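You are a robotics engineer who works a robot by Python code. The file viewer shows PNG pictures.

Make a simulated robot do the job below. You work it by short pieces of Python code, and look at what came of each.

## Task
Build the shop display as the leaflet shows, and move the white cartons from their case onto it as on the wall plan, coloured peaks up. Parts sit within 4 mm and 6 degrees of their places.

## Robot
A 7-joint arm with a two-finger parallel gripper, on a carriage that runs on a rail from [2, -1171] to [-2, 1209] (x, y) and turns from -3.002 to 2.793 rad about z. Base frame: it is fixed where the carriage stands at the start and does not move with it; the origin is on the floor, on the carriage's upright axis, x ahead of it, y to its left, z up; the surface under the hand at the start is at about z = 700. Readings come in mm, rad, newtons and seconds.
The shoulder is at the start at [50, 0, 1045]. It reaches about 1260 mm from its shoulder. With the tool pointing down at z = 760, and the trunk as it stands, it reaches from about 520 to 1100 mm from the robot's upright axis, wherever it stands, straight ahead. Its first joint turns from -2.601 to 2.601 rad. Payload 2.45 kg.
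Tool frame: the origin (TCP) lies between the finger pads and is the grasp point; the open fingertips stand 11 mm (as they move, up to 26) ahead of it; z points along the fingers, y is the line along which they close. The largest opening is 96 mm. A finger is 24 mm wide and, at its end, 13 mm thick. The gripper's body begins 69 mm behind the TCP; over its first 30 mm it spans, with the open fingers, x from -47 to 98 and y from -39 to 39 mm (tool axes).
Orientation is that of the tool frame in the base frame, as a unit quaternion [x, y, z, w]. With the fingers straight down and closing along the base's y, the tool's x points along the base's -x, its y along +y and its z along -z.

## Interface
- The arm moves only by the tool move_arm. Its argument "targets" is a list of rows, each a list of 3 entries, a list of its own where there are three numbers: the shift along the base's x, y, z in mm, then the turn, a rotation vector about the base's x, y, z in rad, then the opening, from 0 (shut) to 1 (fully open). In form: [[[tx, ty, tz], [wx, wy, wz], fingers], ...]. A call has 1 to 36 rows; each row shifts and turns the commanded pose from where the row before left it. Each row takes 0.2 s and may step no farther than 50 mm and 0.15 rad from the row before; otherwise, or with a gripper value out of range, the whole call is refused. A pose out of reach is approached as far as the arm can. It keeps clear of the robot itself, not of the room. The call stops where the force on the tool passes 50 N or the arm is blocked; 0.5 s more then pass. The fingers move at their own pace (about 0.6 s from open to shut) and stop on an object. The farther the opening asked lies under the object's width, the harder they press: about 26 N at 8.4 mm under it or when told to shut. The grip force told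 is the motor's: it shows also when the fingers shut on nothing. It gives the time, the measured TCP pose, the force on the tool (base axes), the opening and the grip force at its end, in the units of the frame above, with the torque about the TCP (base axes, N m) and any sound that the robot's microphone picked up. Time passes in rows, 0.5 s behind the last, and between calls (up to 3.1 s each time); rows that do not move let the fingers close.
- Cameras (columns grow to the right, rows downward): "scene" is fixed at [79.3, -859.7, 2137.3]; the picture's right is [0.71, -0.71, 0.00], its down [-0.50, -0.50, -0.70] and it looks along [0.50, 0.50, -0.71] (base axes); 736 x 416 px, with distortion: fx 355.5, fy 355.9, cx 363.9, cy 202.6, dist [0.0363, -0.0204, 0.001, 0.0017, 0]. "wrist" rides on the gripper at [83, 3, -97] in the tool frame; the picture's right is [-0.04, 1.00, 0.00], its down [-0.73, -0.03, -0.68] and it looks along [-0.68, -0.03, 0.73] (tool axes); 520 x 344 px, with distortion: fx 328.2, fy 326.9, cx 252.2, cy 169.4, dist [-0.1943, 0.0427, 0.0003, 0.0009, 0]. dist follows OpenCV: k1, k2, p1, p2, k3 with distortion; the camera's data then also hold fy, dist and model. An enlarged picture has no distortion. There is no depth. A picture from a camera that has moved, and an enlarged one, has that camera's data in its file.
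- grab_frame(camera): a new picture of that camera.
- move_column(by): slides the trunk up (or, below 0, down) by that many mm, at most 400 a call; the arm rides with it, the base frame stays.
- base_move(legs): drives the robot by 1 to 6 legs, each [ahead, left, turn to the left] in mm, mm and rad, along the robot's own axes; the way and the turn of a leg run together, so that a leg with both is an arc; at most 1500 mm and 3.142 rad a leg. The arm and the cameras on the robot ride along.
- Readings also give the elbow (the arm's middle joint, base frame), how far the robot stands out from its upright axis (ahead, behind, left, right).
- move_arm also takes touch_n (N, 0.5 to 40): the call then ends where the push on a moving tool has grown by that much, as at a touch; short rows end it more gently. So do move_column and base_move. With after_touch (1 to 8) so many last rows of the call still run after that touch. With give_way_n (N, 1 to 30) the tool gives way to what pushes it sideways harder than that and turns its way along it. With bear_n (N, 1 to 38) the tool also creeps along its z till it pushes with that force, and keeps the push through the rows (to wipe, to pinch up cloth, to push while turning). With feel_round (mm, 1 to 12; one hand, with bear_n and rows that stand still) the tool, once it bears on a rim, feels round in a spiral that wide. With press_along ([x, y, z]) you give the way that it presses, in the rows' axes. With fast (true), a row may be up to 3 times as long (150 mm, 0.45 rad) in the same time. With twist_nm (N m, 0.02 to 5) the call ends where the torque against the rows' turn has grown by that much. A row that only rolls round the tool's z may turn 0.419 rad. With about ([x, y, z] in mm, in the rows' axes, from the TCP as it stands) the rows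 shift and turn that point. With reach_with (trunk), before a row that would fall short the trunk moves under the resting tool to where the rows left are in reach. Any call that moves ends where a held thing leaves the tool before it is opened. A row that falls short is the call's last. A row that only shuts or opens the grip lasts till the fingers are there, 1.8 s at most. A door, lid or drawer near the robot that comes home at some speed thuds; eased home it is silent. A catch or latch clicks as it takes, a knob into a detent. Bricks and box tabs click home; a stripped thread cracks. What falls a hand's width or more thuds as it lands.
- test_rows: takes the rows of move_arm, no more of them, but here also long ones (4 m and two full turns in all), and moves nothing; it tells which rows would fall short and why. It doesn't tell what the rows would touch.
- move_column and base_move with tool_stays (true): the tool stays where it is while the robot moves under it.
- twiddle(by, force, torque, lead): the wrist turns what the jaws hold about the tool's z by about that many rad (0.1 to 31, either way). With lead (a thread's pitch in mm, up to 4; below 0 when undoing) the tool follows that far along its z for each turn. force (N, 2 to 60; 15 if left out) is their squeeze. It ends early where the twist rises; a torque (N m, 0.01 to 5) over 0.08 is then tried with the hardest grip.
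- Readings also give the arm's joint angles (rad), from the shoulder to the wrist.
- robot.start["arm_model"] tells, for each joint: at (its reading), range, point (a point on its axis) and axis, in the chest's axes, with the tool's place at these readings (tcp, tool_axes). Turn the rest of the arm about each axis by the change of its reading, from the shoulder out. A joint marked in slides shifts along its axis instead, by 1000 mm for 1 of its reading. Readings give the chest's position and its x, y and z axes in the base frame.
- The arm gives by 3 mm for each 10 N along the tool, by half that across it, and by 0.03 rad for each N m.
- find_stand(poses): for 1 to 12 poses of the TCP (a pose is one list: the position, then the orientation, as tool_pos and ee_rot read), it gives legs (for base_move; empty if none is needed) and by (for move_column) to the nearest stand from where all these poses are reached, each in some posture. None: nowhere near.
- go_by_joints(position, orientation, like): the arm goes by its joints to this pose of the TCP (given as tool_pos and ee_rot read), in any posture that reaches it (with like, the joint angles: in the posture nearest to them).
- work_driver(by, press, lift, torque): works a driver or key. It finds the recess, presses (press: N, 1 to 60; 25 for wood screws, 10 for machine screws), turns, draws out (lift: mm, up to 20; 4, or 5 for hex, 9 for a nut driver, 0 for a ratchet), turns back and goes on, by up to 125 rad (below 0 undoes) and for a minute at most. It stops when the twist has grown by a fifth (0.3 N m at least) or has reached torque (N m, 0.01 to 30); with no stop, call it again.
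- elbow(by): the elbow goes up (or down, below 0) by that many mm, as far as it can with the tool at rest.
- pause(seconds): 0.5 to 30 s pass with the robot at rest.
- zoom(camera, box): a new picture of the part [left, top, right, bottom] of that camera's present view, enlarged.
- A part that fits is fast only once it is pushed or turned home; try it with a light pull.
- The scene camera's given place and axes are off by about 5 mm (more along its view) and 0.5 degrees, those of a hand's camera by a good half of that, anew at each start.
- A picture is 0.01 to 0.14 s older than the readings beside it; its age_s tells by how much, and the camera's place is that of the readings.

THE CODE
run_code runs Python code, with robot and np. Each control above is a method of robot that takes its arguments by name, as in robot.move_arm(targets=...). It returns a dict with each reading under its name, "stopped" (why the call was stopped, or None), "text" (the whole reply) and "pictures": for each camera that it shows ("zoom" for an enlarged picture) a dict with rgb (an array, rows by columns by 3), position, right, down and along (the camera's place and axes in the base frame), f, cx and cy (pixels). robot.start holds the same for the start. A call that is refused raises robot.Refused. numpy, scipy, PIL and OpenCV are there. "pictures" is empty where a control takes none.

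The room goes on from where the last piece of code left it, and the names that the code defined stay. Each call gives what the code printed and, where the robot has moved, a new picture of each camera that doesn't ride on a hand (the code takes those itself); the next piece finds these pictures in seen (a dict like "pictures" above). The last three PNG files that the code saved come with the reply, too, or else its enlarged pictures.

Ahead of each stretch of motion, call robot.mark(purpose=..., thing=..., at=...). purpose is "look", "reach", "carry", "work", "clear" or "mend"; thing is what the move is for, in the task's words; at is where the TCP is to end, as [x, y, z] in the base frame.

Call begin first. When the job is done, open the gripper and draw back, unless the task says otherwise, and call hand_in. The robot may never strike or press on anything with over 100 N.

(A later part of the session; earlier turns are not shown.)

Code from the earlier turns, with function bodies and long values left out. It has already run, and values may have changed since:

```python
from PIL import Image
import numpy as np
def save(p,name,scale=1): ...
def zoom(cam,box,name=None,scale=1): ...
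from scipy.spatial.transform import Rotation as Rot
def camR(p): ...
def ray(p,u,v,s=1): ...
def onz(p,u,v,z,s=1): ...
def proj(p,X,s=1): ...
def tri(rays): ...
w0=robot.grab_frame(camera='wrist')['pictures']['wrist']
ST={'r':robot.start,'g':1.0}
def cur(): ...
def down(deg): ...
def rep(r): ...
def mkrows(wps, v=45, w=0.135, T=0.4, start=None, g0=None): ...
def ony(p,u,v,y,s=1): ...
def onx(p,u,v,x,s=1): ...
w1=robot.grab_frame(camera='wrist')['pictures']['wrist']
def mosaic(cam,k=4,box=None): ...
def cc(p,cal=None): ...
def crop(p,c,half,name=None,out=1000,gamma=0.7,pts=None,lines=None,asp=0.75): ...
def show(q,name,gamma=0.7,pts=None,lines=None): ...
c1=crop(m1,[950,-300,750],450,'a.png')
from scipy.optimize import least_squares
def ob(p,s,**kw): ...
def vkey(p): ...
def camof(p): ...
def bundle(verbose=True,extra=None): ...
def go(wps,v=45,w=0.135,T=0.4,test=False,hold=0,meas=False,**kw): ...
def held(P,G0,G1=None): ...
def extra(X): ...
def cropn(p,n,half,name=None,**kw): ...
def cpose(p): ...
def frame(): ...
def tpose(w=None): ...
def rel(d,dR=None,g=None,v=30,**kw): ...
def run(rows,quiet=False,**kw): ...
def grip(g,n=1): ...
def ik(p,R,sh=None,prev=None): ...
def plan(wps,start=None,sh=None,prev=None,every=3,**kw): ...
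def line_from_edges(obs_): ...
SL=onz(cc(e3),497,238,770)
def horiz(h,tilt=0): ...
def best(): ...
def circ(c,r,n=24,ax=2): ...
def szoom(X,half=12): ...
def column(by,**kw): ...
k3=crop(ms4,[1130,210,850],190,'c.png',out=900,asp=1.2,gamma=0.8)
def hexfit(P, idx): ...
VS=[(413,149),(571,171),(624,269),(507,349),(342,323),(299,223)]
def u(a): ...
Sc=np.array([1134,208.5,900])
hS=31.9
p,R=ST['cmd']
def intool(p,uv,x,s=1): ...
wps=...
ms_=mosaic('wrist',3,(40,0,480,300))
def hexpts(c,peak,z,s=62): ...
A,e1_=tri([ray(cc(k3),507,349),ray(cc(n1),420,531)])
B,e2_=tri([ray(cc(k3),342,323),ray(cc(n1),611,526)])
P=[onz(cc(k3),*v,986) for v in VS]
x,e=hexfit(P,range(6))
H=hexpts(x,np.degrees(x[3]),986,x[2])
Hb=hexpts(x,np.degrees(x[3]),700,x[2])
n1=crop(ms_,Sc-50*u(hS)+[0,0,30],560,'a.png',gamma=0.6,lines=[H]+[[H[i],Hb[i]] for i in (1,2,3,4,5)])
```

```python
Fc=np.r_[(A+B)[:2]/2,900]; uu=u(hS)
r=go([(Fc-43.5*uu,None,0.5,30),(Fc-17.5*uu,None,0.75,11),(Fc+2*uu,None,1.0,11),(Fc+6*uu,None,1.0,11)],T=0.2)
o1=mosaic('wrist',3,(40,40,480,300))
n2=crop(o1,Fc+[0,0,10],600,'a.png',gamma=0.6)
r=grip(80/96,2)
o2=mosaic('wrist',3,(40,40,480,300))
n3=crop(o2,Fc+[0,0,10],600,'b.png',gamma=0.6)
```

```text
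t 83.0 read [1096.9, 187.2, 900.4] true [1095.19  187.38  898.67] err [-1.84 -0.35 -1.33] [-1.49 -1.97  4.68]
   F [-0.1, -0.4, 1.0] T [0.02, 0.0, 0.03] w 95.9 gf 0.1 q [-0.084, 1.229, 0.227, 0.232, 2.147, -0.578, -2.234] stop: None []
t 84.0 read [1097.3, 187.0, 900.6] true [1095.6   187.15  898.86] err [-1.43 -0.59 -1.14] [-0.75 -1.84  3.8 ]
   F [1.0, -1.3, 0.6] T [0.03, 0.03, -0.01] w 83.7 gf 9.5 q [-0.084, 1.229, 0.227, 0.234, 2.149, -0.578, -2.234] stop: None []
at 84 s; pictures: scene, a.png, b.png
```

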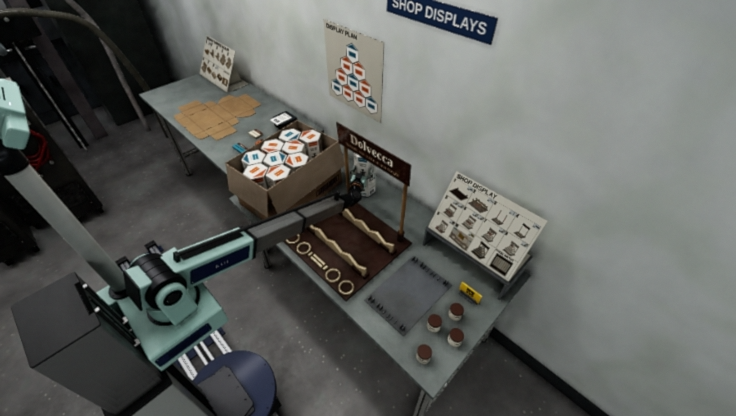

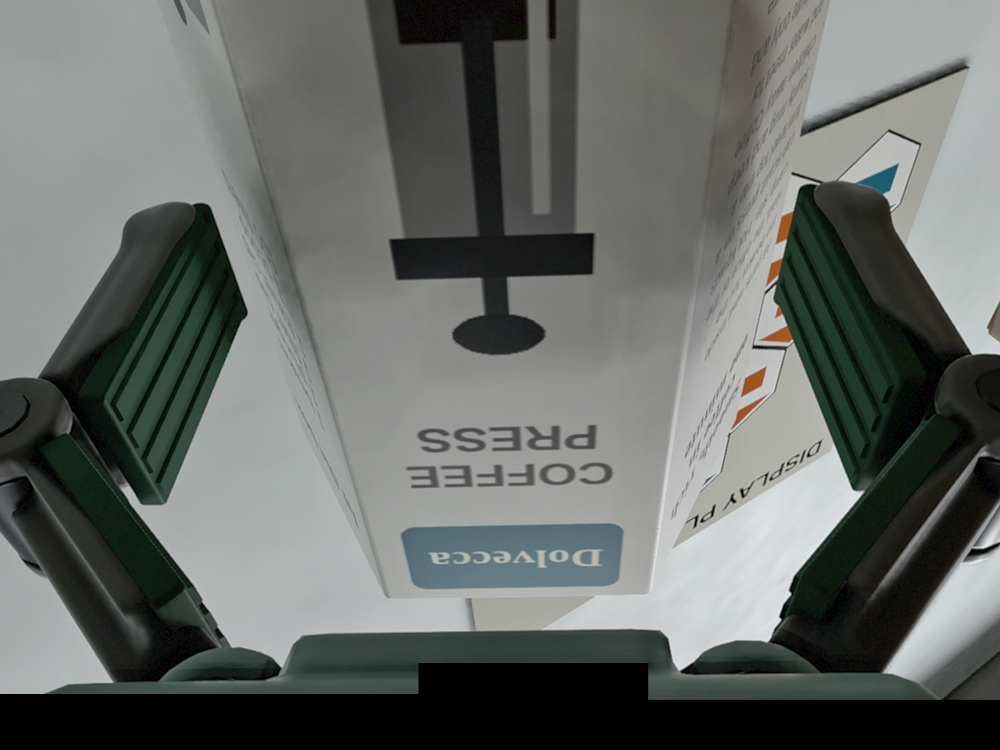

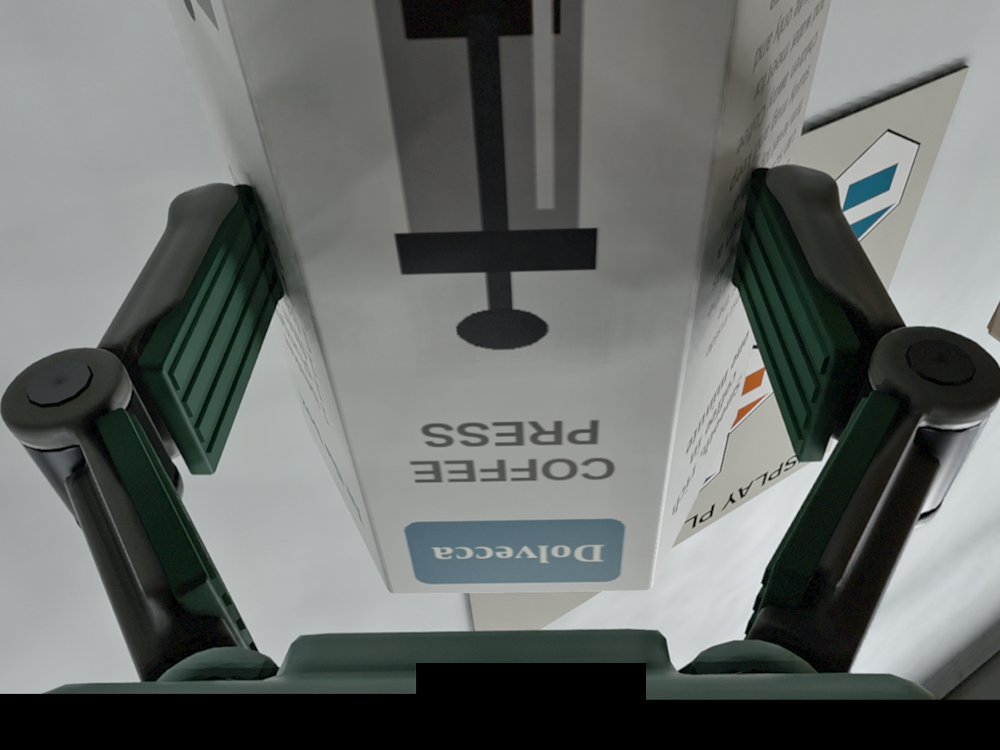

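```python
r=grip(68/96,2)
o3=mosaic('wrist',3,(40,40,480,300))
n4=crop(o3,Fc+[0,0,10],600,'b.png',gamma=0.6)
```

```text
t 84.8 read [1097.2, 187.0, 900.6] true [1095.51  187.12  898.86] err [-1.52 -0.61 -1.14] [-0.68 -1.77  3.55]
   F [0.0, -1.1, -0.8] T [-0.03, 0.04, -0.05] w 83.3 gf 24.1 q [-0.084, 1.229, 0.227, 0.232, 2.149, -0.578, -2.234] stop: None []
at 85 s; pictures: scene, b.png
```

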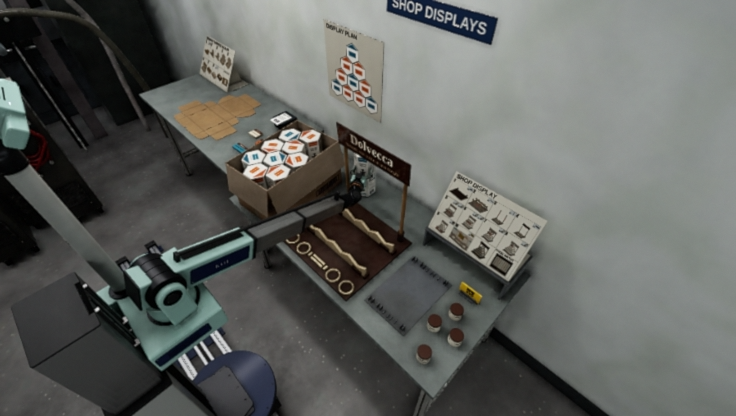

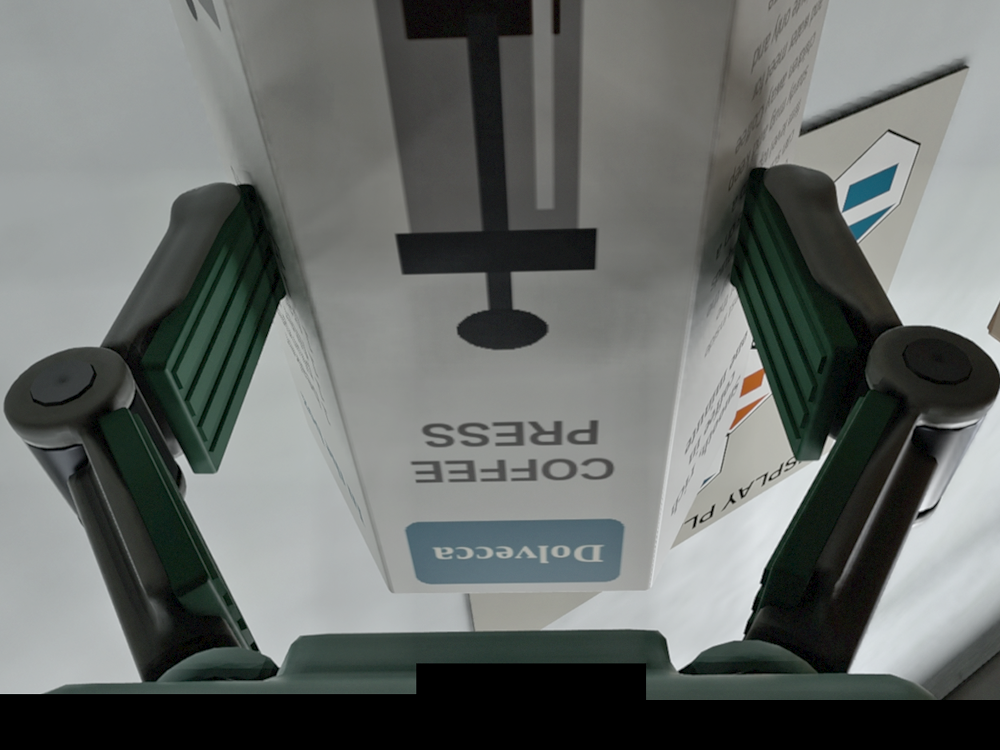

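```python
robot.mark(purpose='carry',thing='lone blue carton',at=[777,-14,910])
p,R=ST['cmd']
r=go([(p+[0,0,12],None,None,10)],T=0.2,hold=3)
print(r['text'])
o4=mosaic('wrist',3,(40,40,480,300))
n5=crop(o4,Fc+[0,0,22],600,'b.png',gamma=0.6)
```

```text
t 86.1 read [1097.8, 187.9, 909.6] true [1095.83  186.65  909.56] err [-1.2  -1.08 -2.44] [-2.27  2.08  2.99]
   F [-0.2, -0.1, -3.9] T [-0.03, 0.1, 0.0] w 82.7 gf 22.7 q [-0.084, 1.241, 0.225, 0.23, 2.129, -0.569, -2.211] stop: None []
clock: 86.1
tool_pos: [1097.8, 187.9, 909.6]
ee_rot: [-0.196, 0.68, 0.194, 0.679]
contact_force: [-0.2, -0.1, -3.9]
mean force: [-0.21, 0.06, -3.91]
ft_torque: [-0.03, 0.1, 0.0]
gripper_width: 82.7
finger_force: 22.7
joint angles: [-0.084, 1.241, 0.225, 0.23, 2.129, -0.569, -2.211]
elbow: [817.8, 67.8, 944.1]
joints allow a turn about the tool's z of: [5.236, -0.698]
trunk travel left (down, up): [-713.0, -3.0]
robot x, y, heading: [-2.1, 1.3, -0.002]
stands out: [1140.0, 267.0, 1419.0, 1381.0]
chest position: [-0.2, 0.2, 1206.9]
chest axes: [[1.0, 0.0, -0.0004], [0.0, 1.0, -0.0001], [0.0004, 0.0001, 1.0]]
at 86 s; pictures: scene, b.png
```

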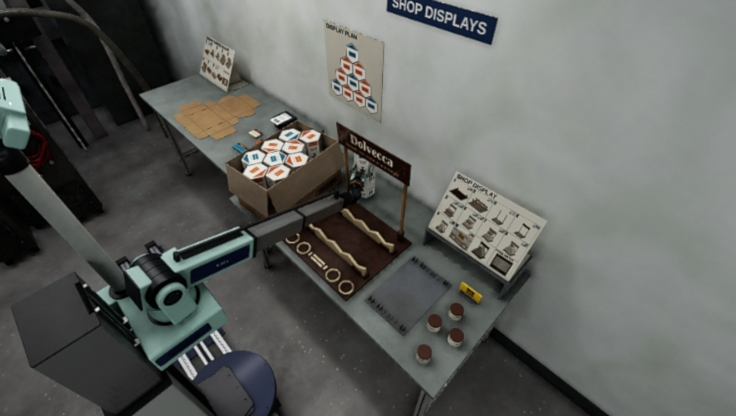

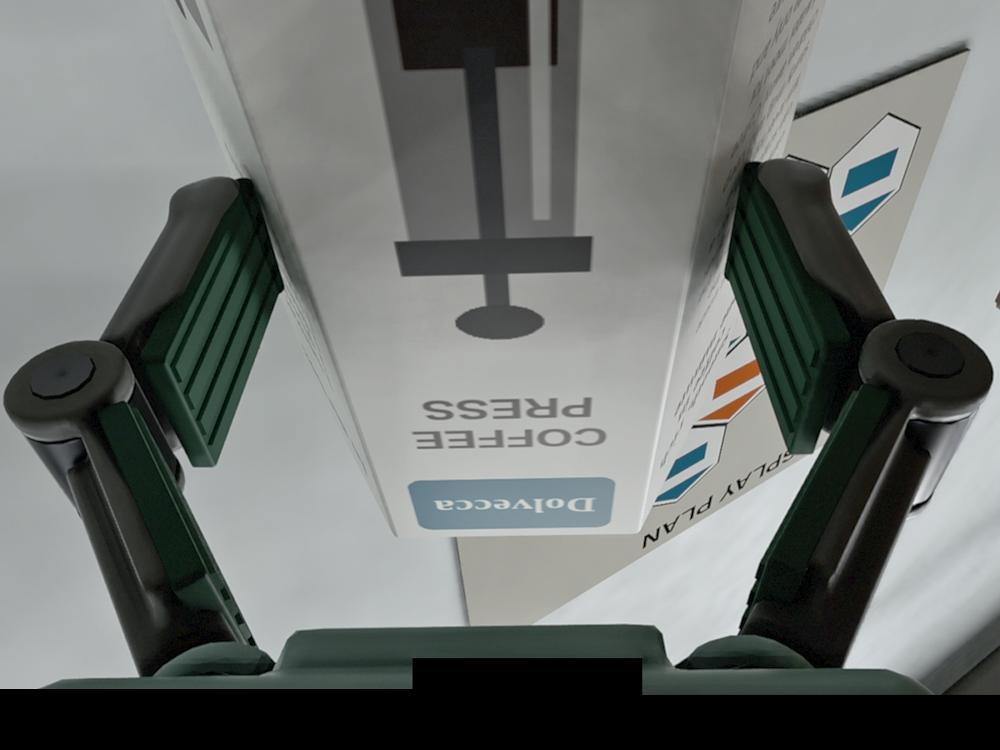

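```python
def plane_pt(p,uv,P0,n):
    o,d=ray(cc(p),*uv); return o+d*((P0-o)@n)/(d@n)
F3=[(395,234),(597,228),(596,269),(400,274),(502,349),(389,593),(650,590),(457,329),(548,328)]
F4=[(394,242),(592,236),(591,271),(399,276),(499,339),(396,537),(641,534),(455,322),(544,320)]
# refine the plane from the known face width
P=np.array([plane_pt(n4,f,Fc,uu) for f in F3]); print(P, np.linalg.norm(P[5]-P[6]))
tp3=tpose(o3); tp4=tpose(o4)
def f(x):
    Q=Rot.from_rotvec(x[3:]).apply(P-Fc)+Fc+x[:3]
    return (proj(cc(n5),Q)-np.array(F4)).ravel()
s=least_squares(f,[0,0,10,0,0,0]); print(s.x[:3],np.degrees(s.x[3:]),np.abs(s.fun).max())
Rr=Rot.from_rotvec(s.x[3:]); mv=lambda X: Rr.apply(np.array(X)-Fc)+Fc+s.x[:3]
c0=np.array([1138.3,212.8,700])
print('bottom far',mv(c0+53*uu),'bottom near',mv(c0-53*uu))
for xx in (-10,0,10):
    X=tp3[0]+tp3[1].apply([xx,0,17]); print(xx,tp4[1].inv().apply(mv(X)-tp4[0]))
z=crop(szoom([1138,212,800]),[1138,212,800],130,'a.png',gamma=0.6,asp=1.0)
zz=zoom('wrist',[110,70,190,150],'b.png',1.6)
```

```text
[[1099.04  173.15  880.48]
 [1083.9   197.46  880.56]
 [1083.86  197.54  887.98]
 [1099.18  172.92  887.79]
 [1091.6   185.1   903.95]
 [1107.17  160.09  980.6 ]
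 [1075.9   210.33  981.6 ]
 [1095.24  179.26  899.25]
 [1087.66  191.44  899.6 ]] 59.19320554994157
[ 2.88  1.17 13.13] [-4.59  6.7   0.33] 0.9480994585395024
bottom far [1161.7   225.86  700.  ] bottom near [1072.91  169.94  714.96]
-10 [-9.4   0.22 21.12]
0 [ 0.51  0.15 19.75]
10 [10.41  0.08 18.38]
at 86 s; pictures: a.png, b.png
```

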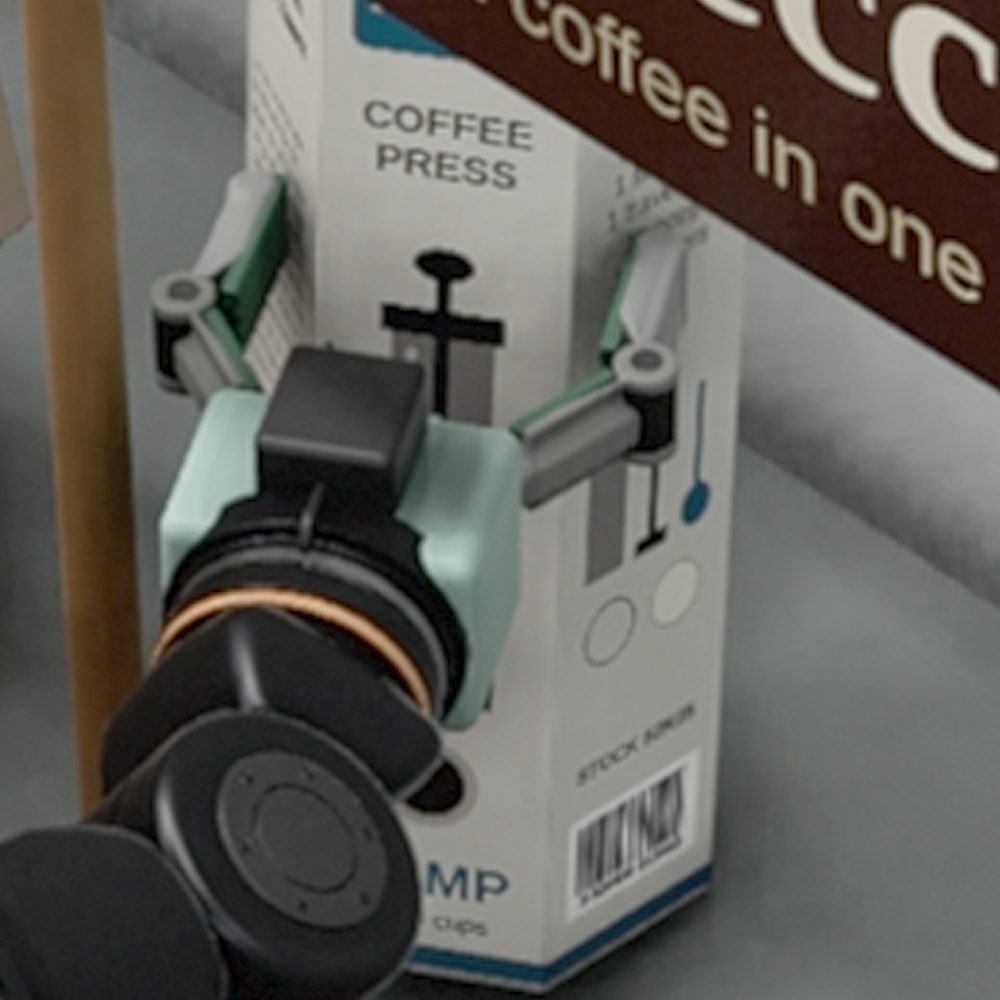

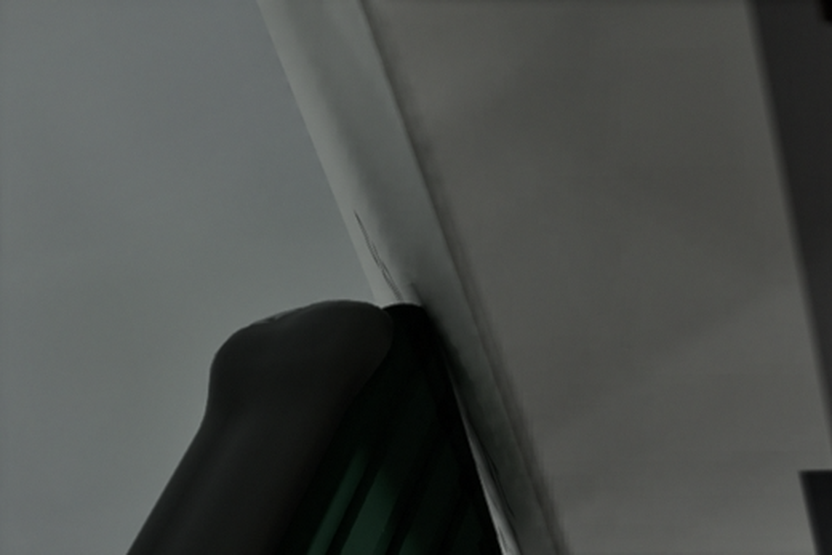

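```python
print('wall',onz(cc(w0),520,422,700,2),onz(cc(w0),380,427,700,2))
lat=u(hS+90)
robot.mark(purpose='mend',thing='lone blue carton: stand it flat and grip it higher',at=list(map(float,Fc-21*uu-24*lat)))
p,R=ST['cmd']
wps=[(p-24*lat,None,None,9),(p-24*lat-13*uu+[0,0,-5.5],None,None,6),(p-24*lat-27*uu+[0,0,-12.5],None,None,6)]
r=go(wps,T=0.2,hold=3); print([l for l in r['text'].split('\n') if 'mean' in l])
o5=mosaic('wrist',3,(40,40,480,300))
n6=crop(o5,ST['cmd'][0]-6*uu+[0,0,10],600,'b.png',gamma=0.6)
z=crop(szoom([1125,180,800]),[1125,180,800],130,'a.png',gamma=0.6,asp=1.0)
```

```text
wall [1280.32  -92.46  700.  ] [1284.73 -264.63  700.  ]
t 88.6 read [1086.9, 153.4, 900.9] true [1085.41  151.77  900.96] err [-1.38 -1.32  1.46] [ 1.91 -5.17  4.38]
   F [-2.3, -1.0, 2.1] T [0.1, -0.03, 0.06] w 82.2 gf 21.6 q [-0.045, 1.225, 0.22, 0.227, 2.114, -0.614, -2.204] stop: None []
['mean force: [-2.43, -0.25, 2.68]']
at 89 s; pictures: scene, b.png, a.png
```

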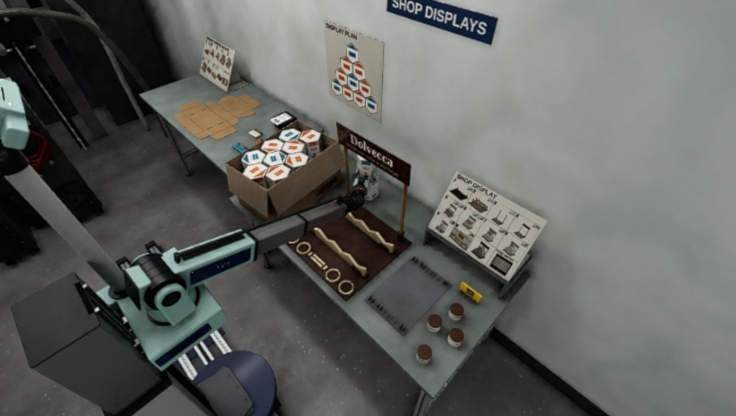

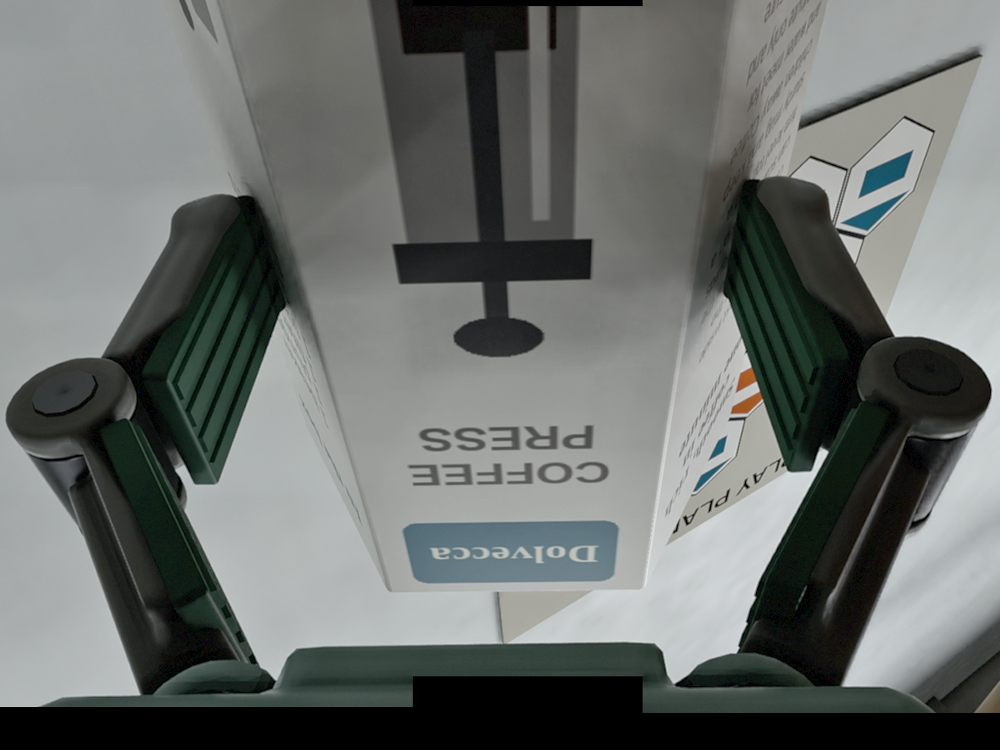

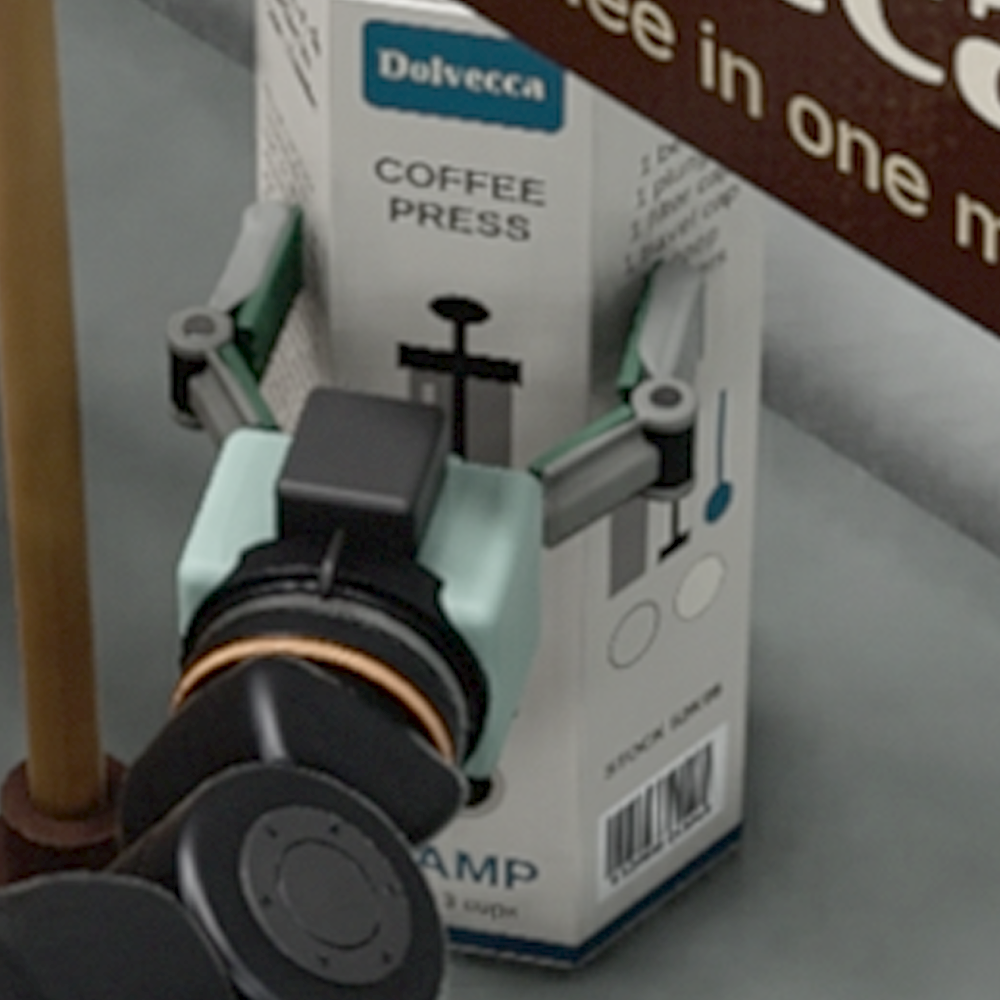

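```python
def meanF(r): return [l for l in r['text'].split('\n') if 'mean' in l]
robot.mark(purpose='look',thing='lone blue carton: feel how well the pads hold',at=list(map(float,ST['cmd'][0]+[0,0,-7])))
p,R=ST['cmd']; g=77.5/96
rows=[[list(map(float,-2.5*uu)),[0,0,0],g]]+[[[0,0,-2.5],[0,0,0],g]]*3+[[[0,0,0],[0,0,0],g]]*3
r=run(rows); print(meanF(r))
o6=mosaic('wrist',3,(40,40,480,300))
n7=crop(o6,ST['cmd'][0]-6*uu+[0,0,10],600,'b.png',gamma=0.6)
```

```text
t 90.1 read [1082.3, 151.2, 899.5] true [1082.54  150.8   898.25] err [-2.13 -0.97  6.25] [  6.2  -10.51   0.56]
   F [-4.4, 0.5, 13.1] T [0.09, -0.13, -0.01] w 82.2 gf 13.3 q [-0.044, 1.22, 0.22, 0.227, 2.135, -0.62, -2.224] stop: None []
['mean force: [-4.71, -0.12, 12.27]']
at 90 s; pictures: scene, b.png
```

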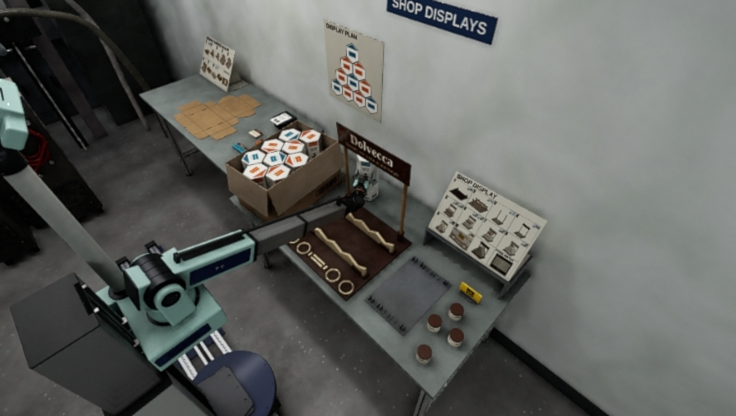

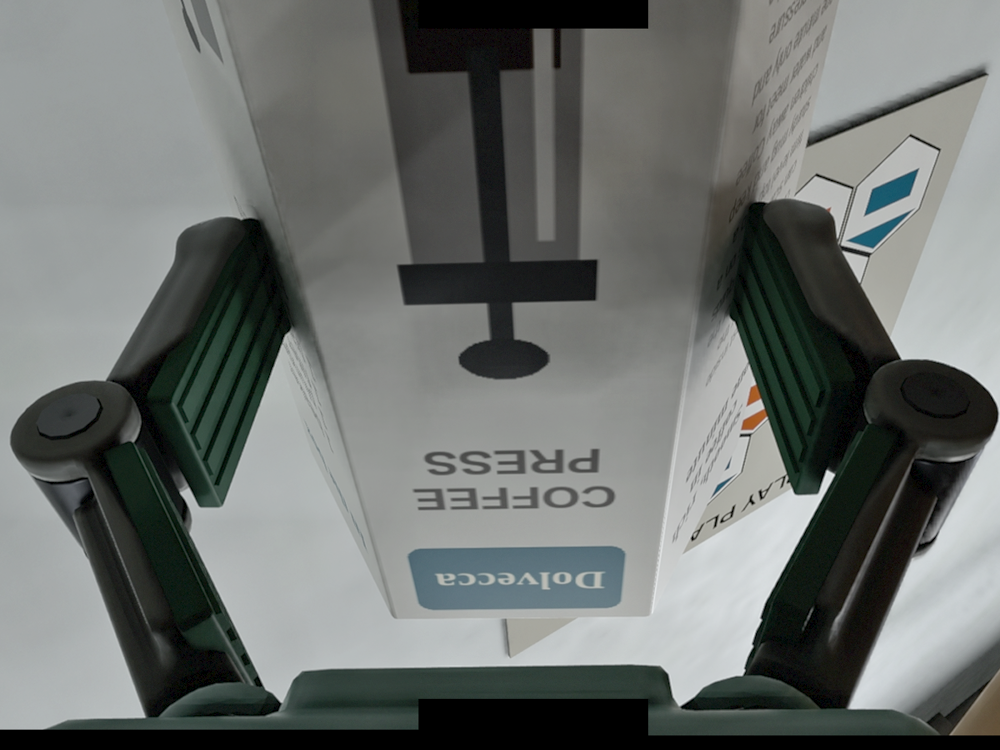

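```python
rows=[[list(map(float,-1.0*uu+[0,0,-2.5])),[0,0,0],g]]*4+[[[0,0,0],[0,0,0],g]]*3
r=run(rows); print(meanF(r))
o7=mosaic('wrist',3,(40,40,480,300))
a=cropn(o6,(0,0),0.6,out=800);b=cropn(o7,(0,0),0.6,out=800)
Image.fromarray(np.hstack([a['rgb'],b['rgb']])).save('a.png')
```

```text
clock: 91.2
tool_pos: [1082.3, 150.8, 891.4]
ee_rot: [-0.193, 0.677, 0.196, 0.683]
contact_force: [0.4, 0.0, -0.3]
ft_torque: [-0.03, 0.03, -0.02]
gripper_width: 92.1
finger_force: 0.6
joint angles: [-0.044, 1.213, 0.22, 0.227, 2.142, -0.621, -2.232]
elbow: [808.2, 32.3, 924.4]
joints allow a turn about the tool's z of: [5.236, -0.698]
trunk travel left (down, up): [-712.0, -2.0]
robot x, y, heading: [-2.1, 1.3, -0.002]
stands out: [1124.0, 267.0, 1419.0, 1381.0]
chest position: [-0.9, 0.6, 1207.9]
chest axes: [[1.0, 0.0001, 0.0002], [-0.0001, 1.0, 0.0], [-0.0002, 0.0, 1.0]]
stopped in row 4: the held thing left the tool; the commanded pose is now the measured one
t 91.2 read [1082.3, 150.8, 891.4] true [1081.96  149.96  892.46] err [0.17 0.02 0.02] [-0.56  0.69 -0.29]
   F [0.4, 0.0, -0.3] T [-0.03, 0.03, -0.02] w 92.1 gf 0.6 q [-0.044, 1.213, 0.22, 0.227, 2.142, -0.621, -2.232] stop: stopped in row 4: the held thing left the tool; the commanded pose is now the measured one []
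[]
at 91 s; pictures: scene, a.png
```

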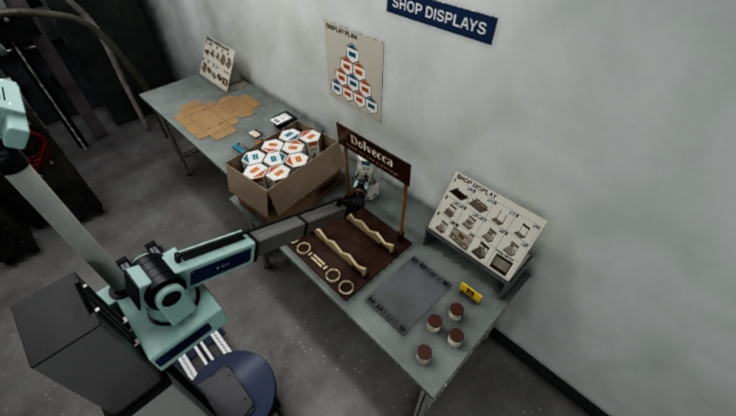

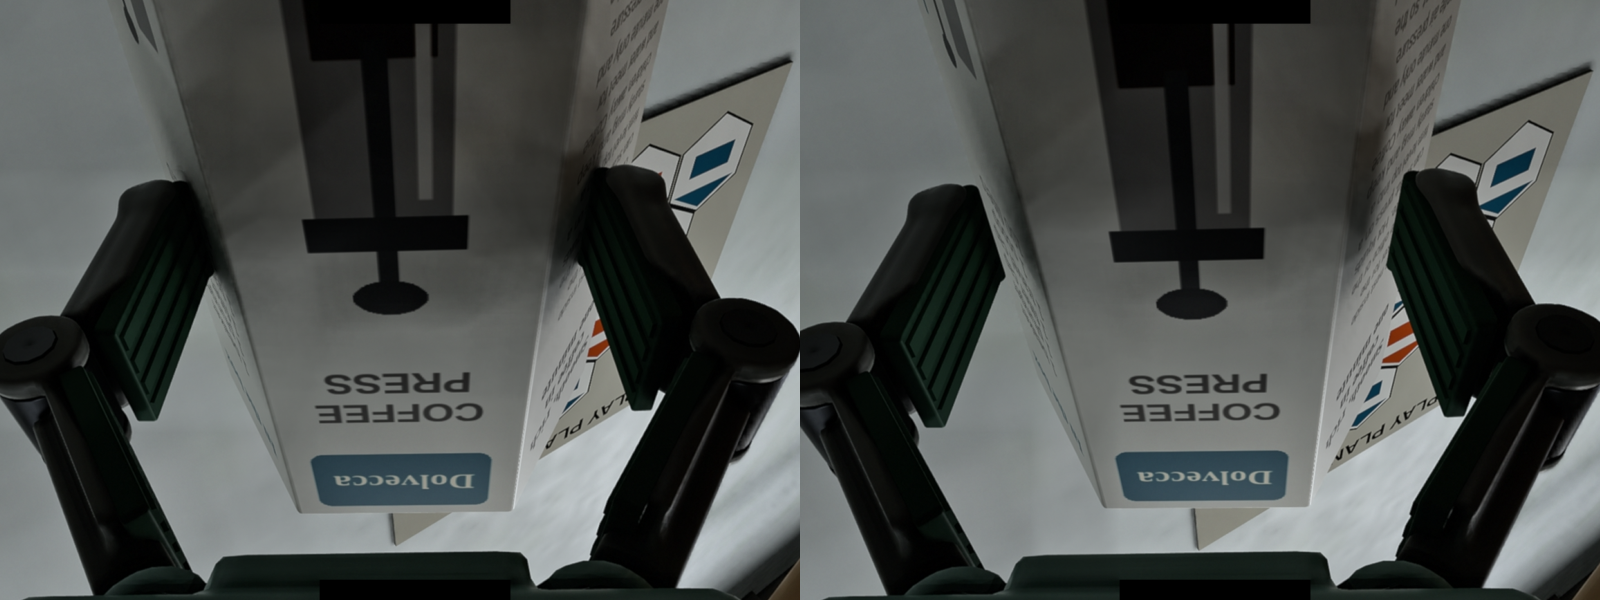

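```python
F7=[(1109,232),(1264,227),(1264,258),(1113,262),(1192,319),(1103,507),(1309,506),(1156,304),(1227,303)]
F7=np.array(F7)-[800,0]
P3=np.array([plane_pt(n4,f_,Fc+2.0*uu,uu) for f_ in F3]); print(np.linalg.norm(P3[5]-P3[6]),P3[5:7])
def f(x):
    Q=Rot.from_rotvec([0,0,x[2]]).apply(P3-Fc)+Fc+[x[0],x[1],0]
    return (proj(cc(b),Q)-F7).ravel()
s=least_squares(f,[-10,-35,0]); print(s.x[:2],np.degrees(s.x[2]),np.abs(s.fun).max())
hS2=hS+np.degrees(s.x[2]); Fc2=Fc+2*uu+[s.x[0],s.x[1],0]; print(Fc2,hS2)
cS=Fc2+52.8*u(hS2)
H=hexpts(cS,hS2+30,985,61); Hb=hexpts(cS,hS2+30,700,61)
z=crop(szoom([1125,180,800]),[1125,180,800],130,'a.png',gamma=0.6,asp=1.0,lines=[H,Hb]+[[H[i],Hb[i]] for i in (2,3,4,5)])
print(ST['cmd'][0],(ST['cmd'][0]-Fc2)@u(hS2),(ST['cmd'][0]-Fc2)@u(hS2+90))
```

```text
60.47295373847074 [[1109.27  160.5   984.23]
 [1077.32  211.84  985.25]]
[ -8.09 -34.2 ] 0.2484102889493959 2.523773952846568
[1085.54  151.42  900.  ] 32.14841028894939
[1081.79  149.94  892.45] -3.970040262900947 0.7367184877650564
at 91 s; pictures: a.png
```

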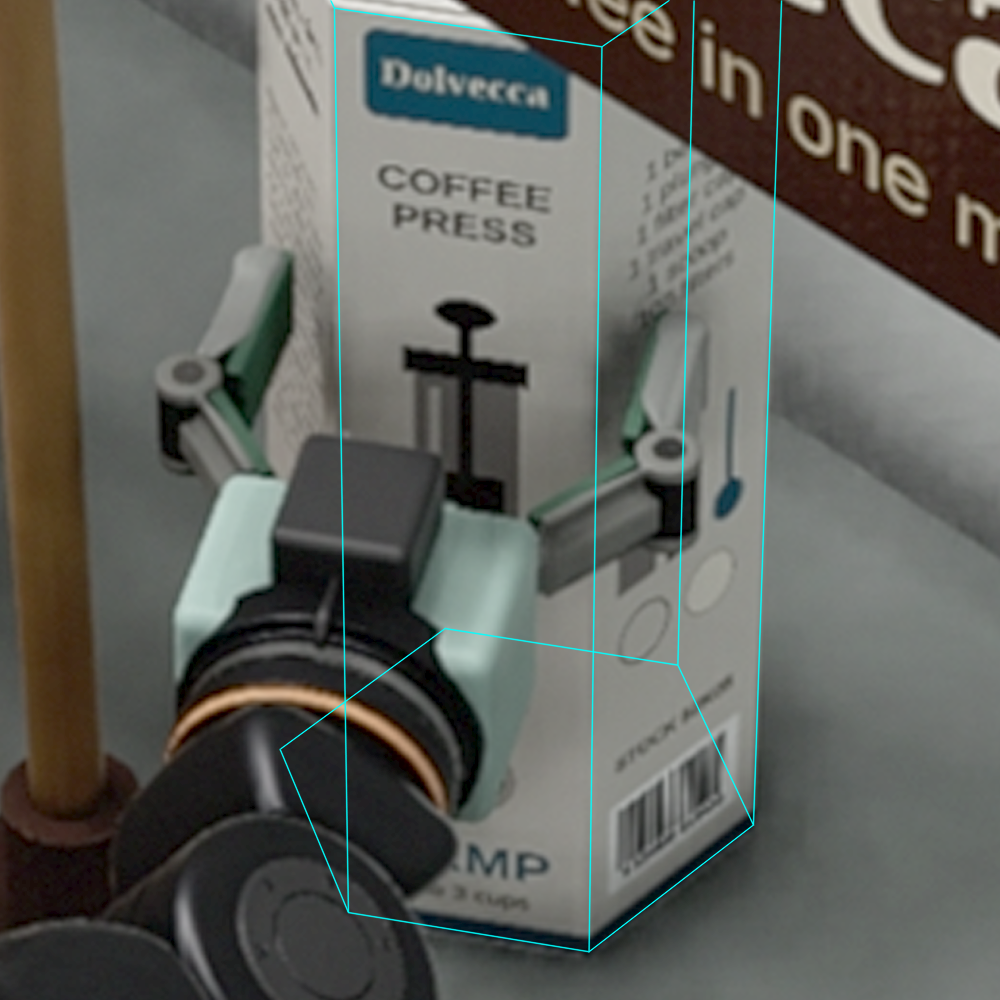

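```python
uu=u(hS2); lat=u(hS2+90); T1=np.r_[Fc2[:2],968]+8*uu
robot.mark(purpose='reach',thing='lone blue carton',at=list(map(float,T1)))
ST['g']=1.0
r=go([(T1-9*uu-[0,0,15],horiz(hS2),1.0,30),(T1,None,1.0,12)],T=0.2)
r=grip(0.0)
robot.mark(purpose='carry',thing='lone blue carton',at=[787,-19,978])
r=go([(T1+[0,0,11],horiz(hS2,6),0,6),(T1+[0,0,26],horiz(hS2,12),0,6)],T=0.2,hold=4); print(meanF(r))
o8=mosaic('wrist',3,(40,40,480,300))
n8=crop(o8,ST['cmd'][0]-6*uu,600,'b.png',gamma=0.6)
z=crop(szoom([1110,170,800]),[1110,170,800],130,'a.png',gamma=0.6,asp=1.0)
```

```text
t 92.9 read [1092.3, 156.8, 970.4] true [1091.86  157.29  970.02] err [-0.46  1.61  2.02] [-1.49  1.95  1.68]
   F [0.5, 0.4, -0.2] T [-0.04, 0.0, 0.02] w 96.1 gf 0.1 q [-0.049, 1.302, 0.213, 0.218, 2.005, -0.572, -2.079] stop: None []
t 93.9 read [1092.7, 155.8, 971.5] true [1091.36  156.29  969.96] err [-0.95  0.61  1.96] [-1.53  0.94  0.68]
   F [-0.6, -1.5, 1.3] T [-0.05, 0.04, -0.06] w 85.7 gf 25.2 q [-0.049, 1.304, 0.213, 0.218, 2.005, -0.572, -2.077] stop: None []
t 96.4 read [1094.3, 157.2, 995.0] true [1093.83  156.06  995.46] err [1.51 0.38 1.46] [-6.21 -2.88  4.77]
   F [-0.5, 0.6, -4.5] T [-0.01, 0.04, -0.01] w 84.4 gf 22.0 q [-0.051, 1.381, 0.208, 0.213, 1.478, -0.504, -1.59] stop: None []
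['mean force: [0.21, -0.11, -4.66]']
at 96 s; pictures: scene, b.png, a.png
```

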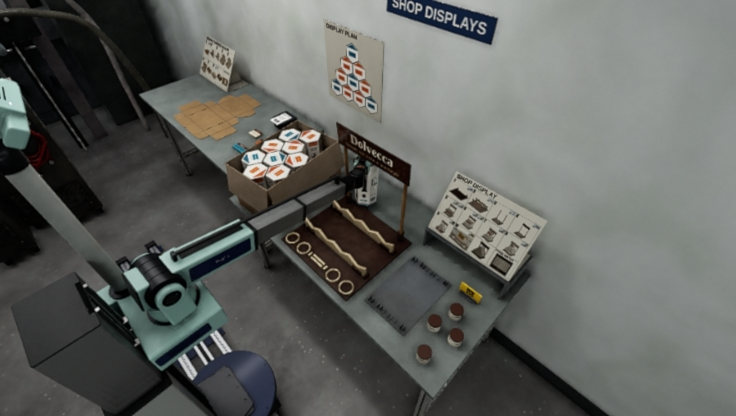

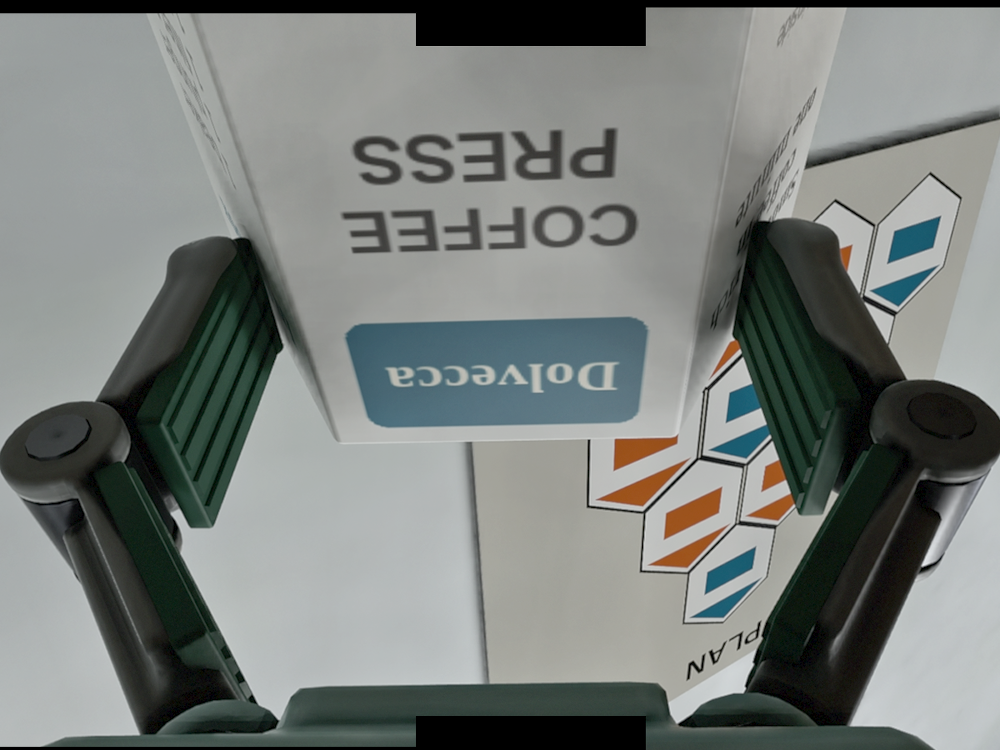

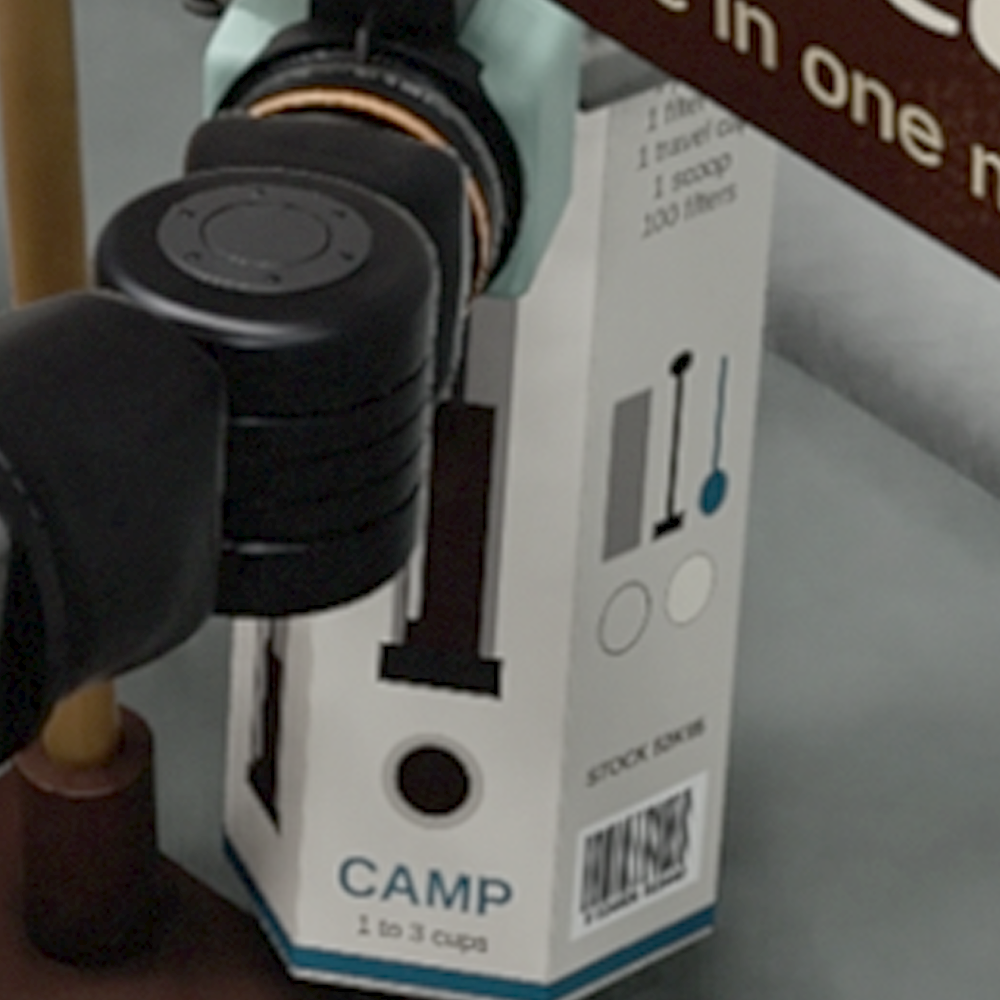

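```python
def along(x,z): return np.r_[(T1+uu*(x-T1[0])/uu[0])[:2],z]
Ef=along(787,710)+97.6*uu
def arc(th): 
    t=np.radians(th); return Ef+uu*(-97.6*np.cos(t)+270*np.sin(t))+np.array([0,0,97.6*np.sin(t)+270*np.cos(t)-1.0])
wps=[(along(1035,1025),None,0,22),(along(1000,1046),None,0,22),(along(955,1068),None,0,25),(arc(13)+[0,0,74],None,0,25),(arc(13)+[0,0,12],None,0,18)]
Q=plan(wps,every=0,T=0.6)
r=go(wps,T=0.6)
o9=mosaic('wrist',3,(40,40,480,300))
n9=crop(o9,ST['cmd'][0]-6*uu,600,'b.png',gamma=0.6)
def cartonlines(c,Rc,L=285,s=61):
    # c: centre of the top face; Rc: x to the peak, z out of the top
    H=np.array([c+Rc.apply(s*u(60*i)) for i in range(7)]); Hb=H-Rc.apply([0,0,L])
    return [H,Hb]+[[H[i],Hb[i]] for i in range(6)]
Rc=Rot.from_rotvec(np.radians(13)*lat)*Rot.from_euler('z',hS2+30,degrees=True)
ct=Ef+[0,0,13]+Rot.from_rotvec(np.radians(13)*lat).apply(-52.8*uu+[0,0,285])
ms5=mosaic('scene',6,(300,170,423,280))
z=crop(ms5,ct-[0,0,140],190,'a.png',gamma=0.6,asp=1.0,lines=cartonlines(ct,Rc))
```

```text
rows 20 min [ -0.05   1.32 633.23   1.4   -0.73  -1.71] max [  0.19   1.44 880.55   1.53  -0.5   -1.51] step [ 0.02  0.03 19.48  0.03  0.02  0.04]
t 100.8 read [840.5, -1.0, 1009.4] true [ 840.86   -2.15 1009.38] err [0.32 0.4  3.35] [-5.44  0.43  5.75]
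   F [-0.3, -0.1, -4.8] T [-0.03, 0.03, 0.0] w 84.4 gf 21.8 q [0.185, 1.33, 0.087, 0.093, 1.52, -0.73, -1.702] stop: None []
at 101 s; pictures: scene, b.png, a.png
```

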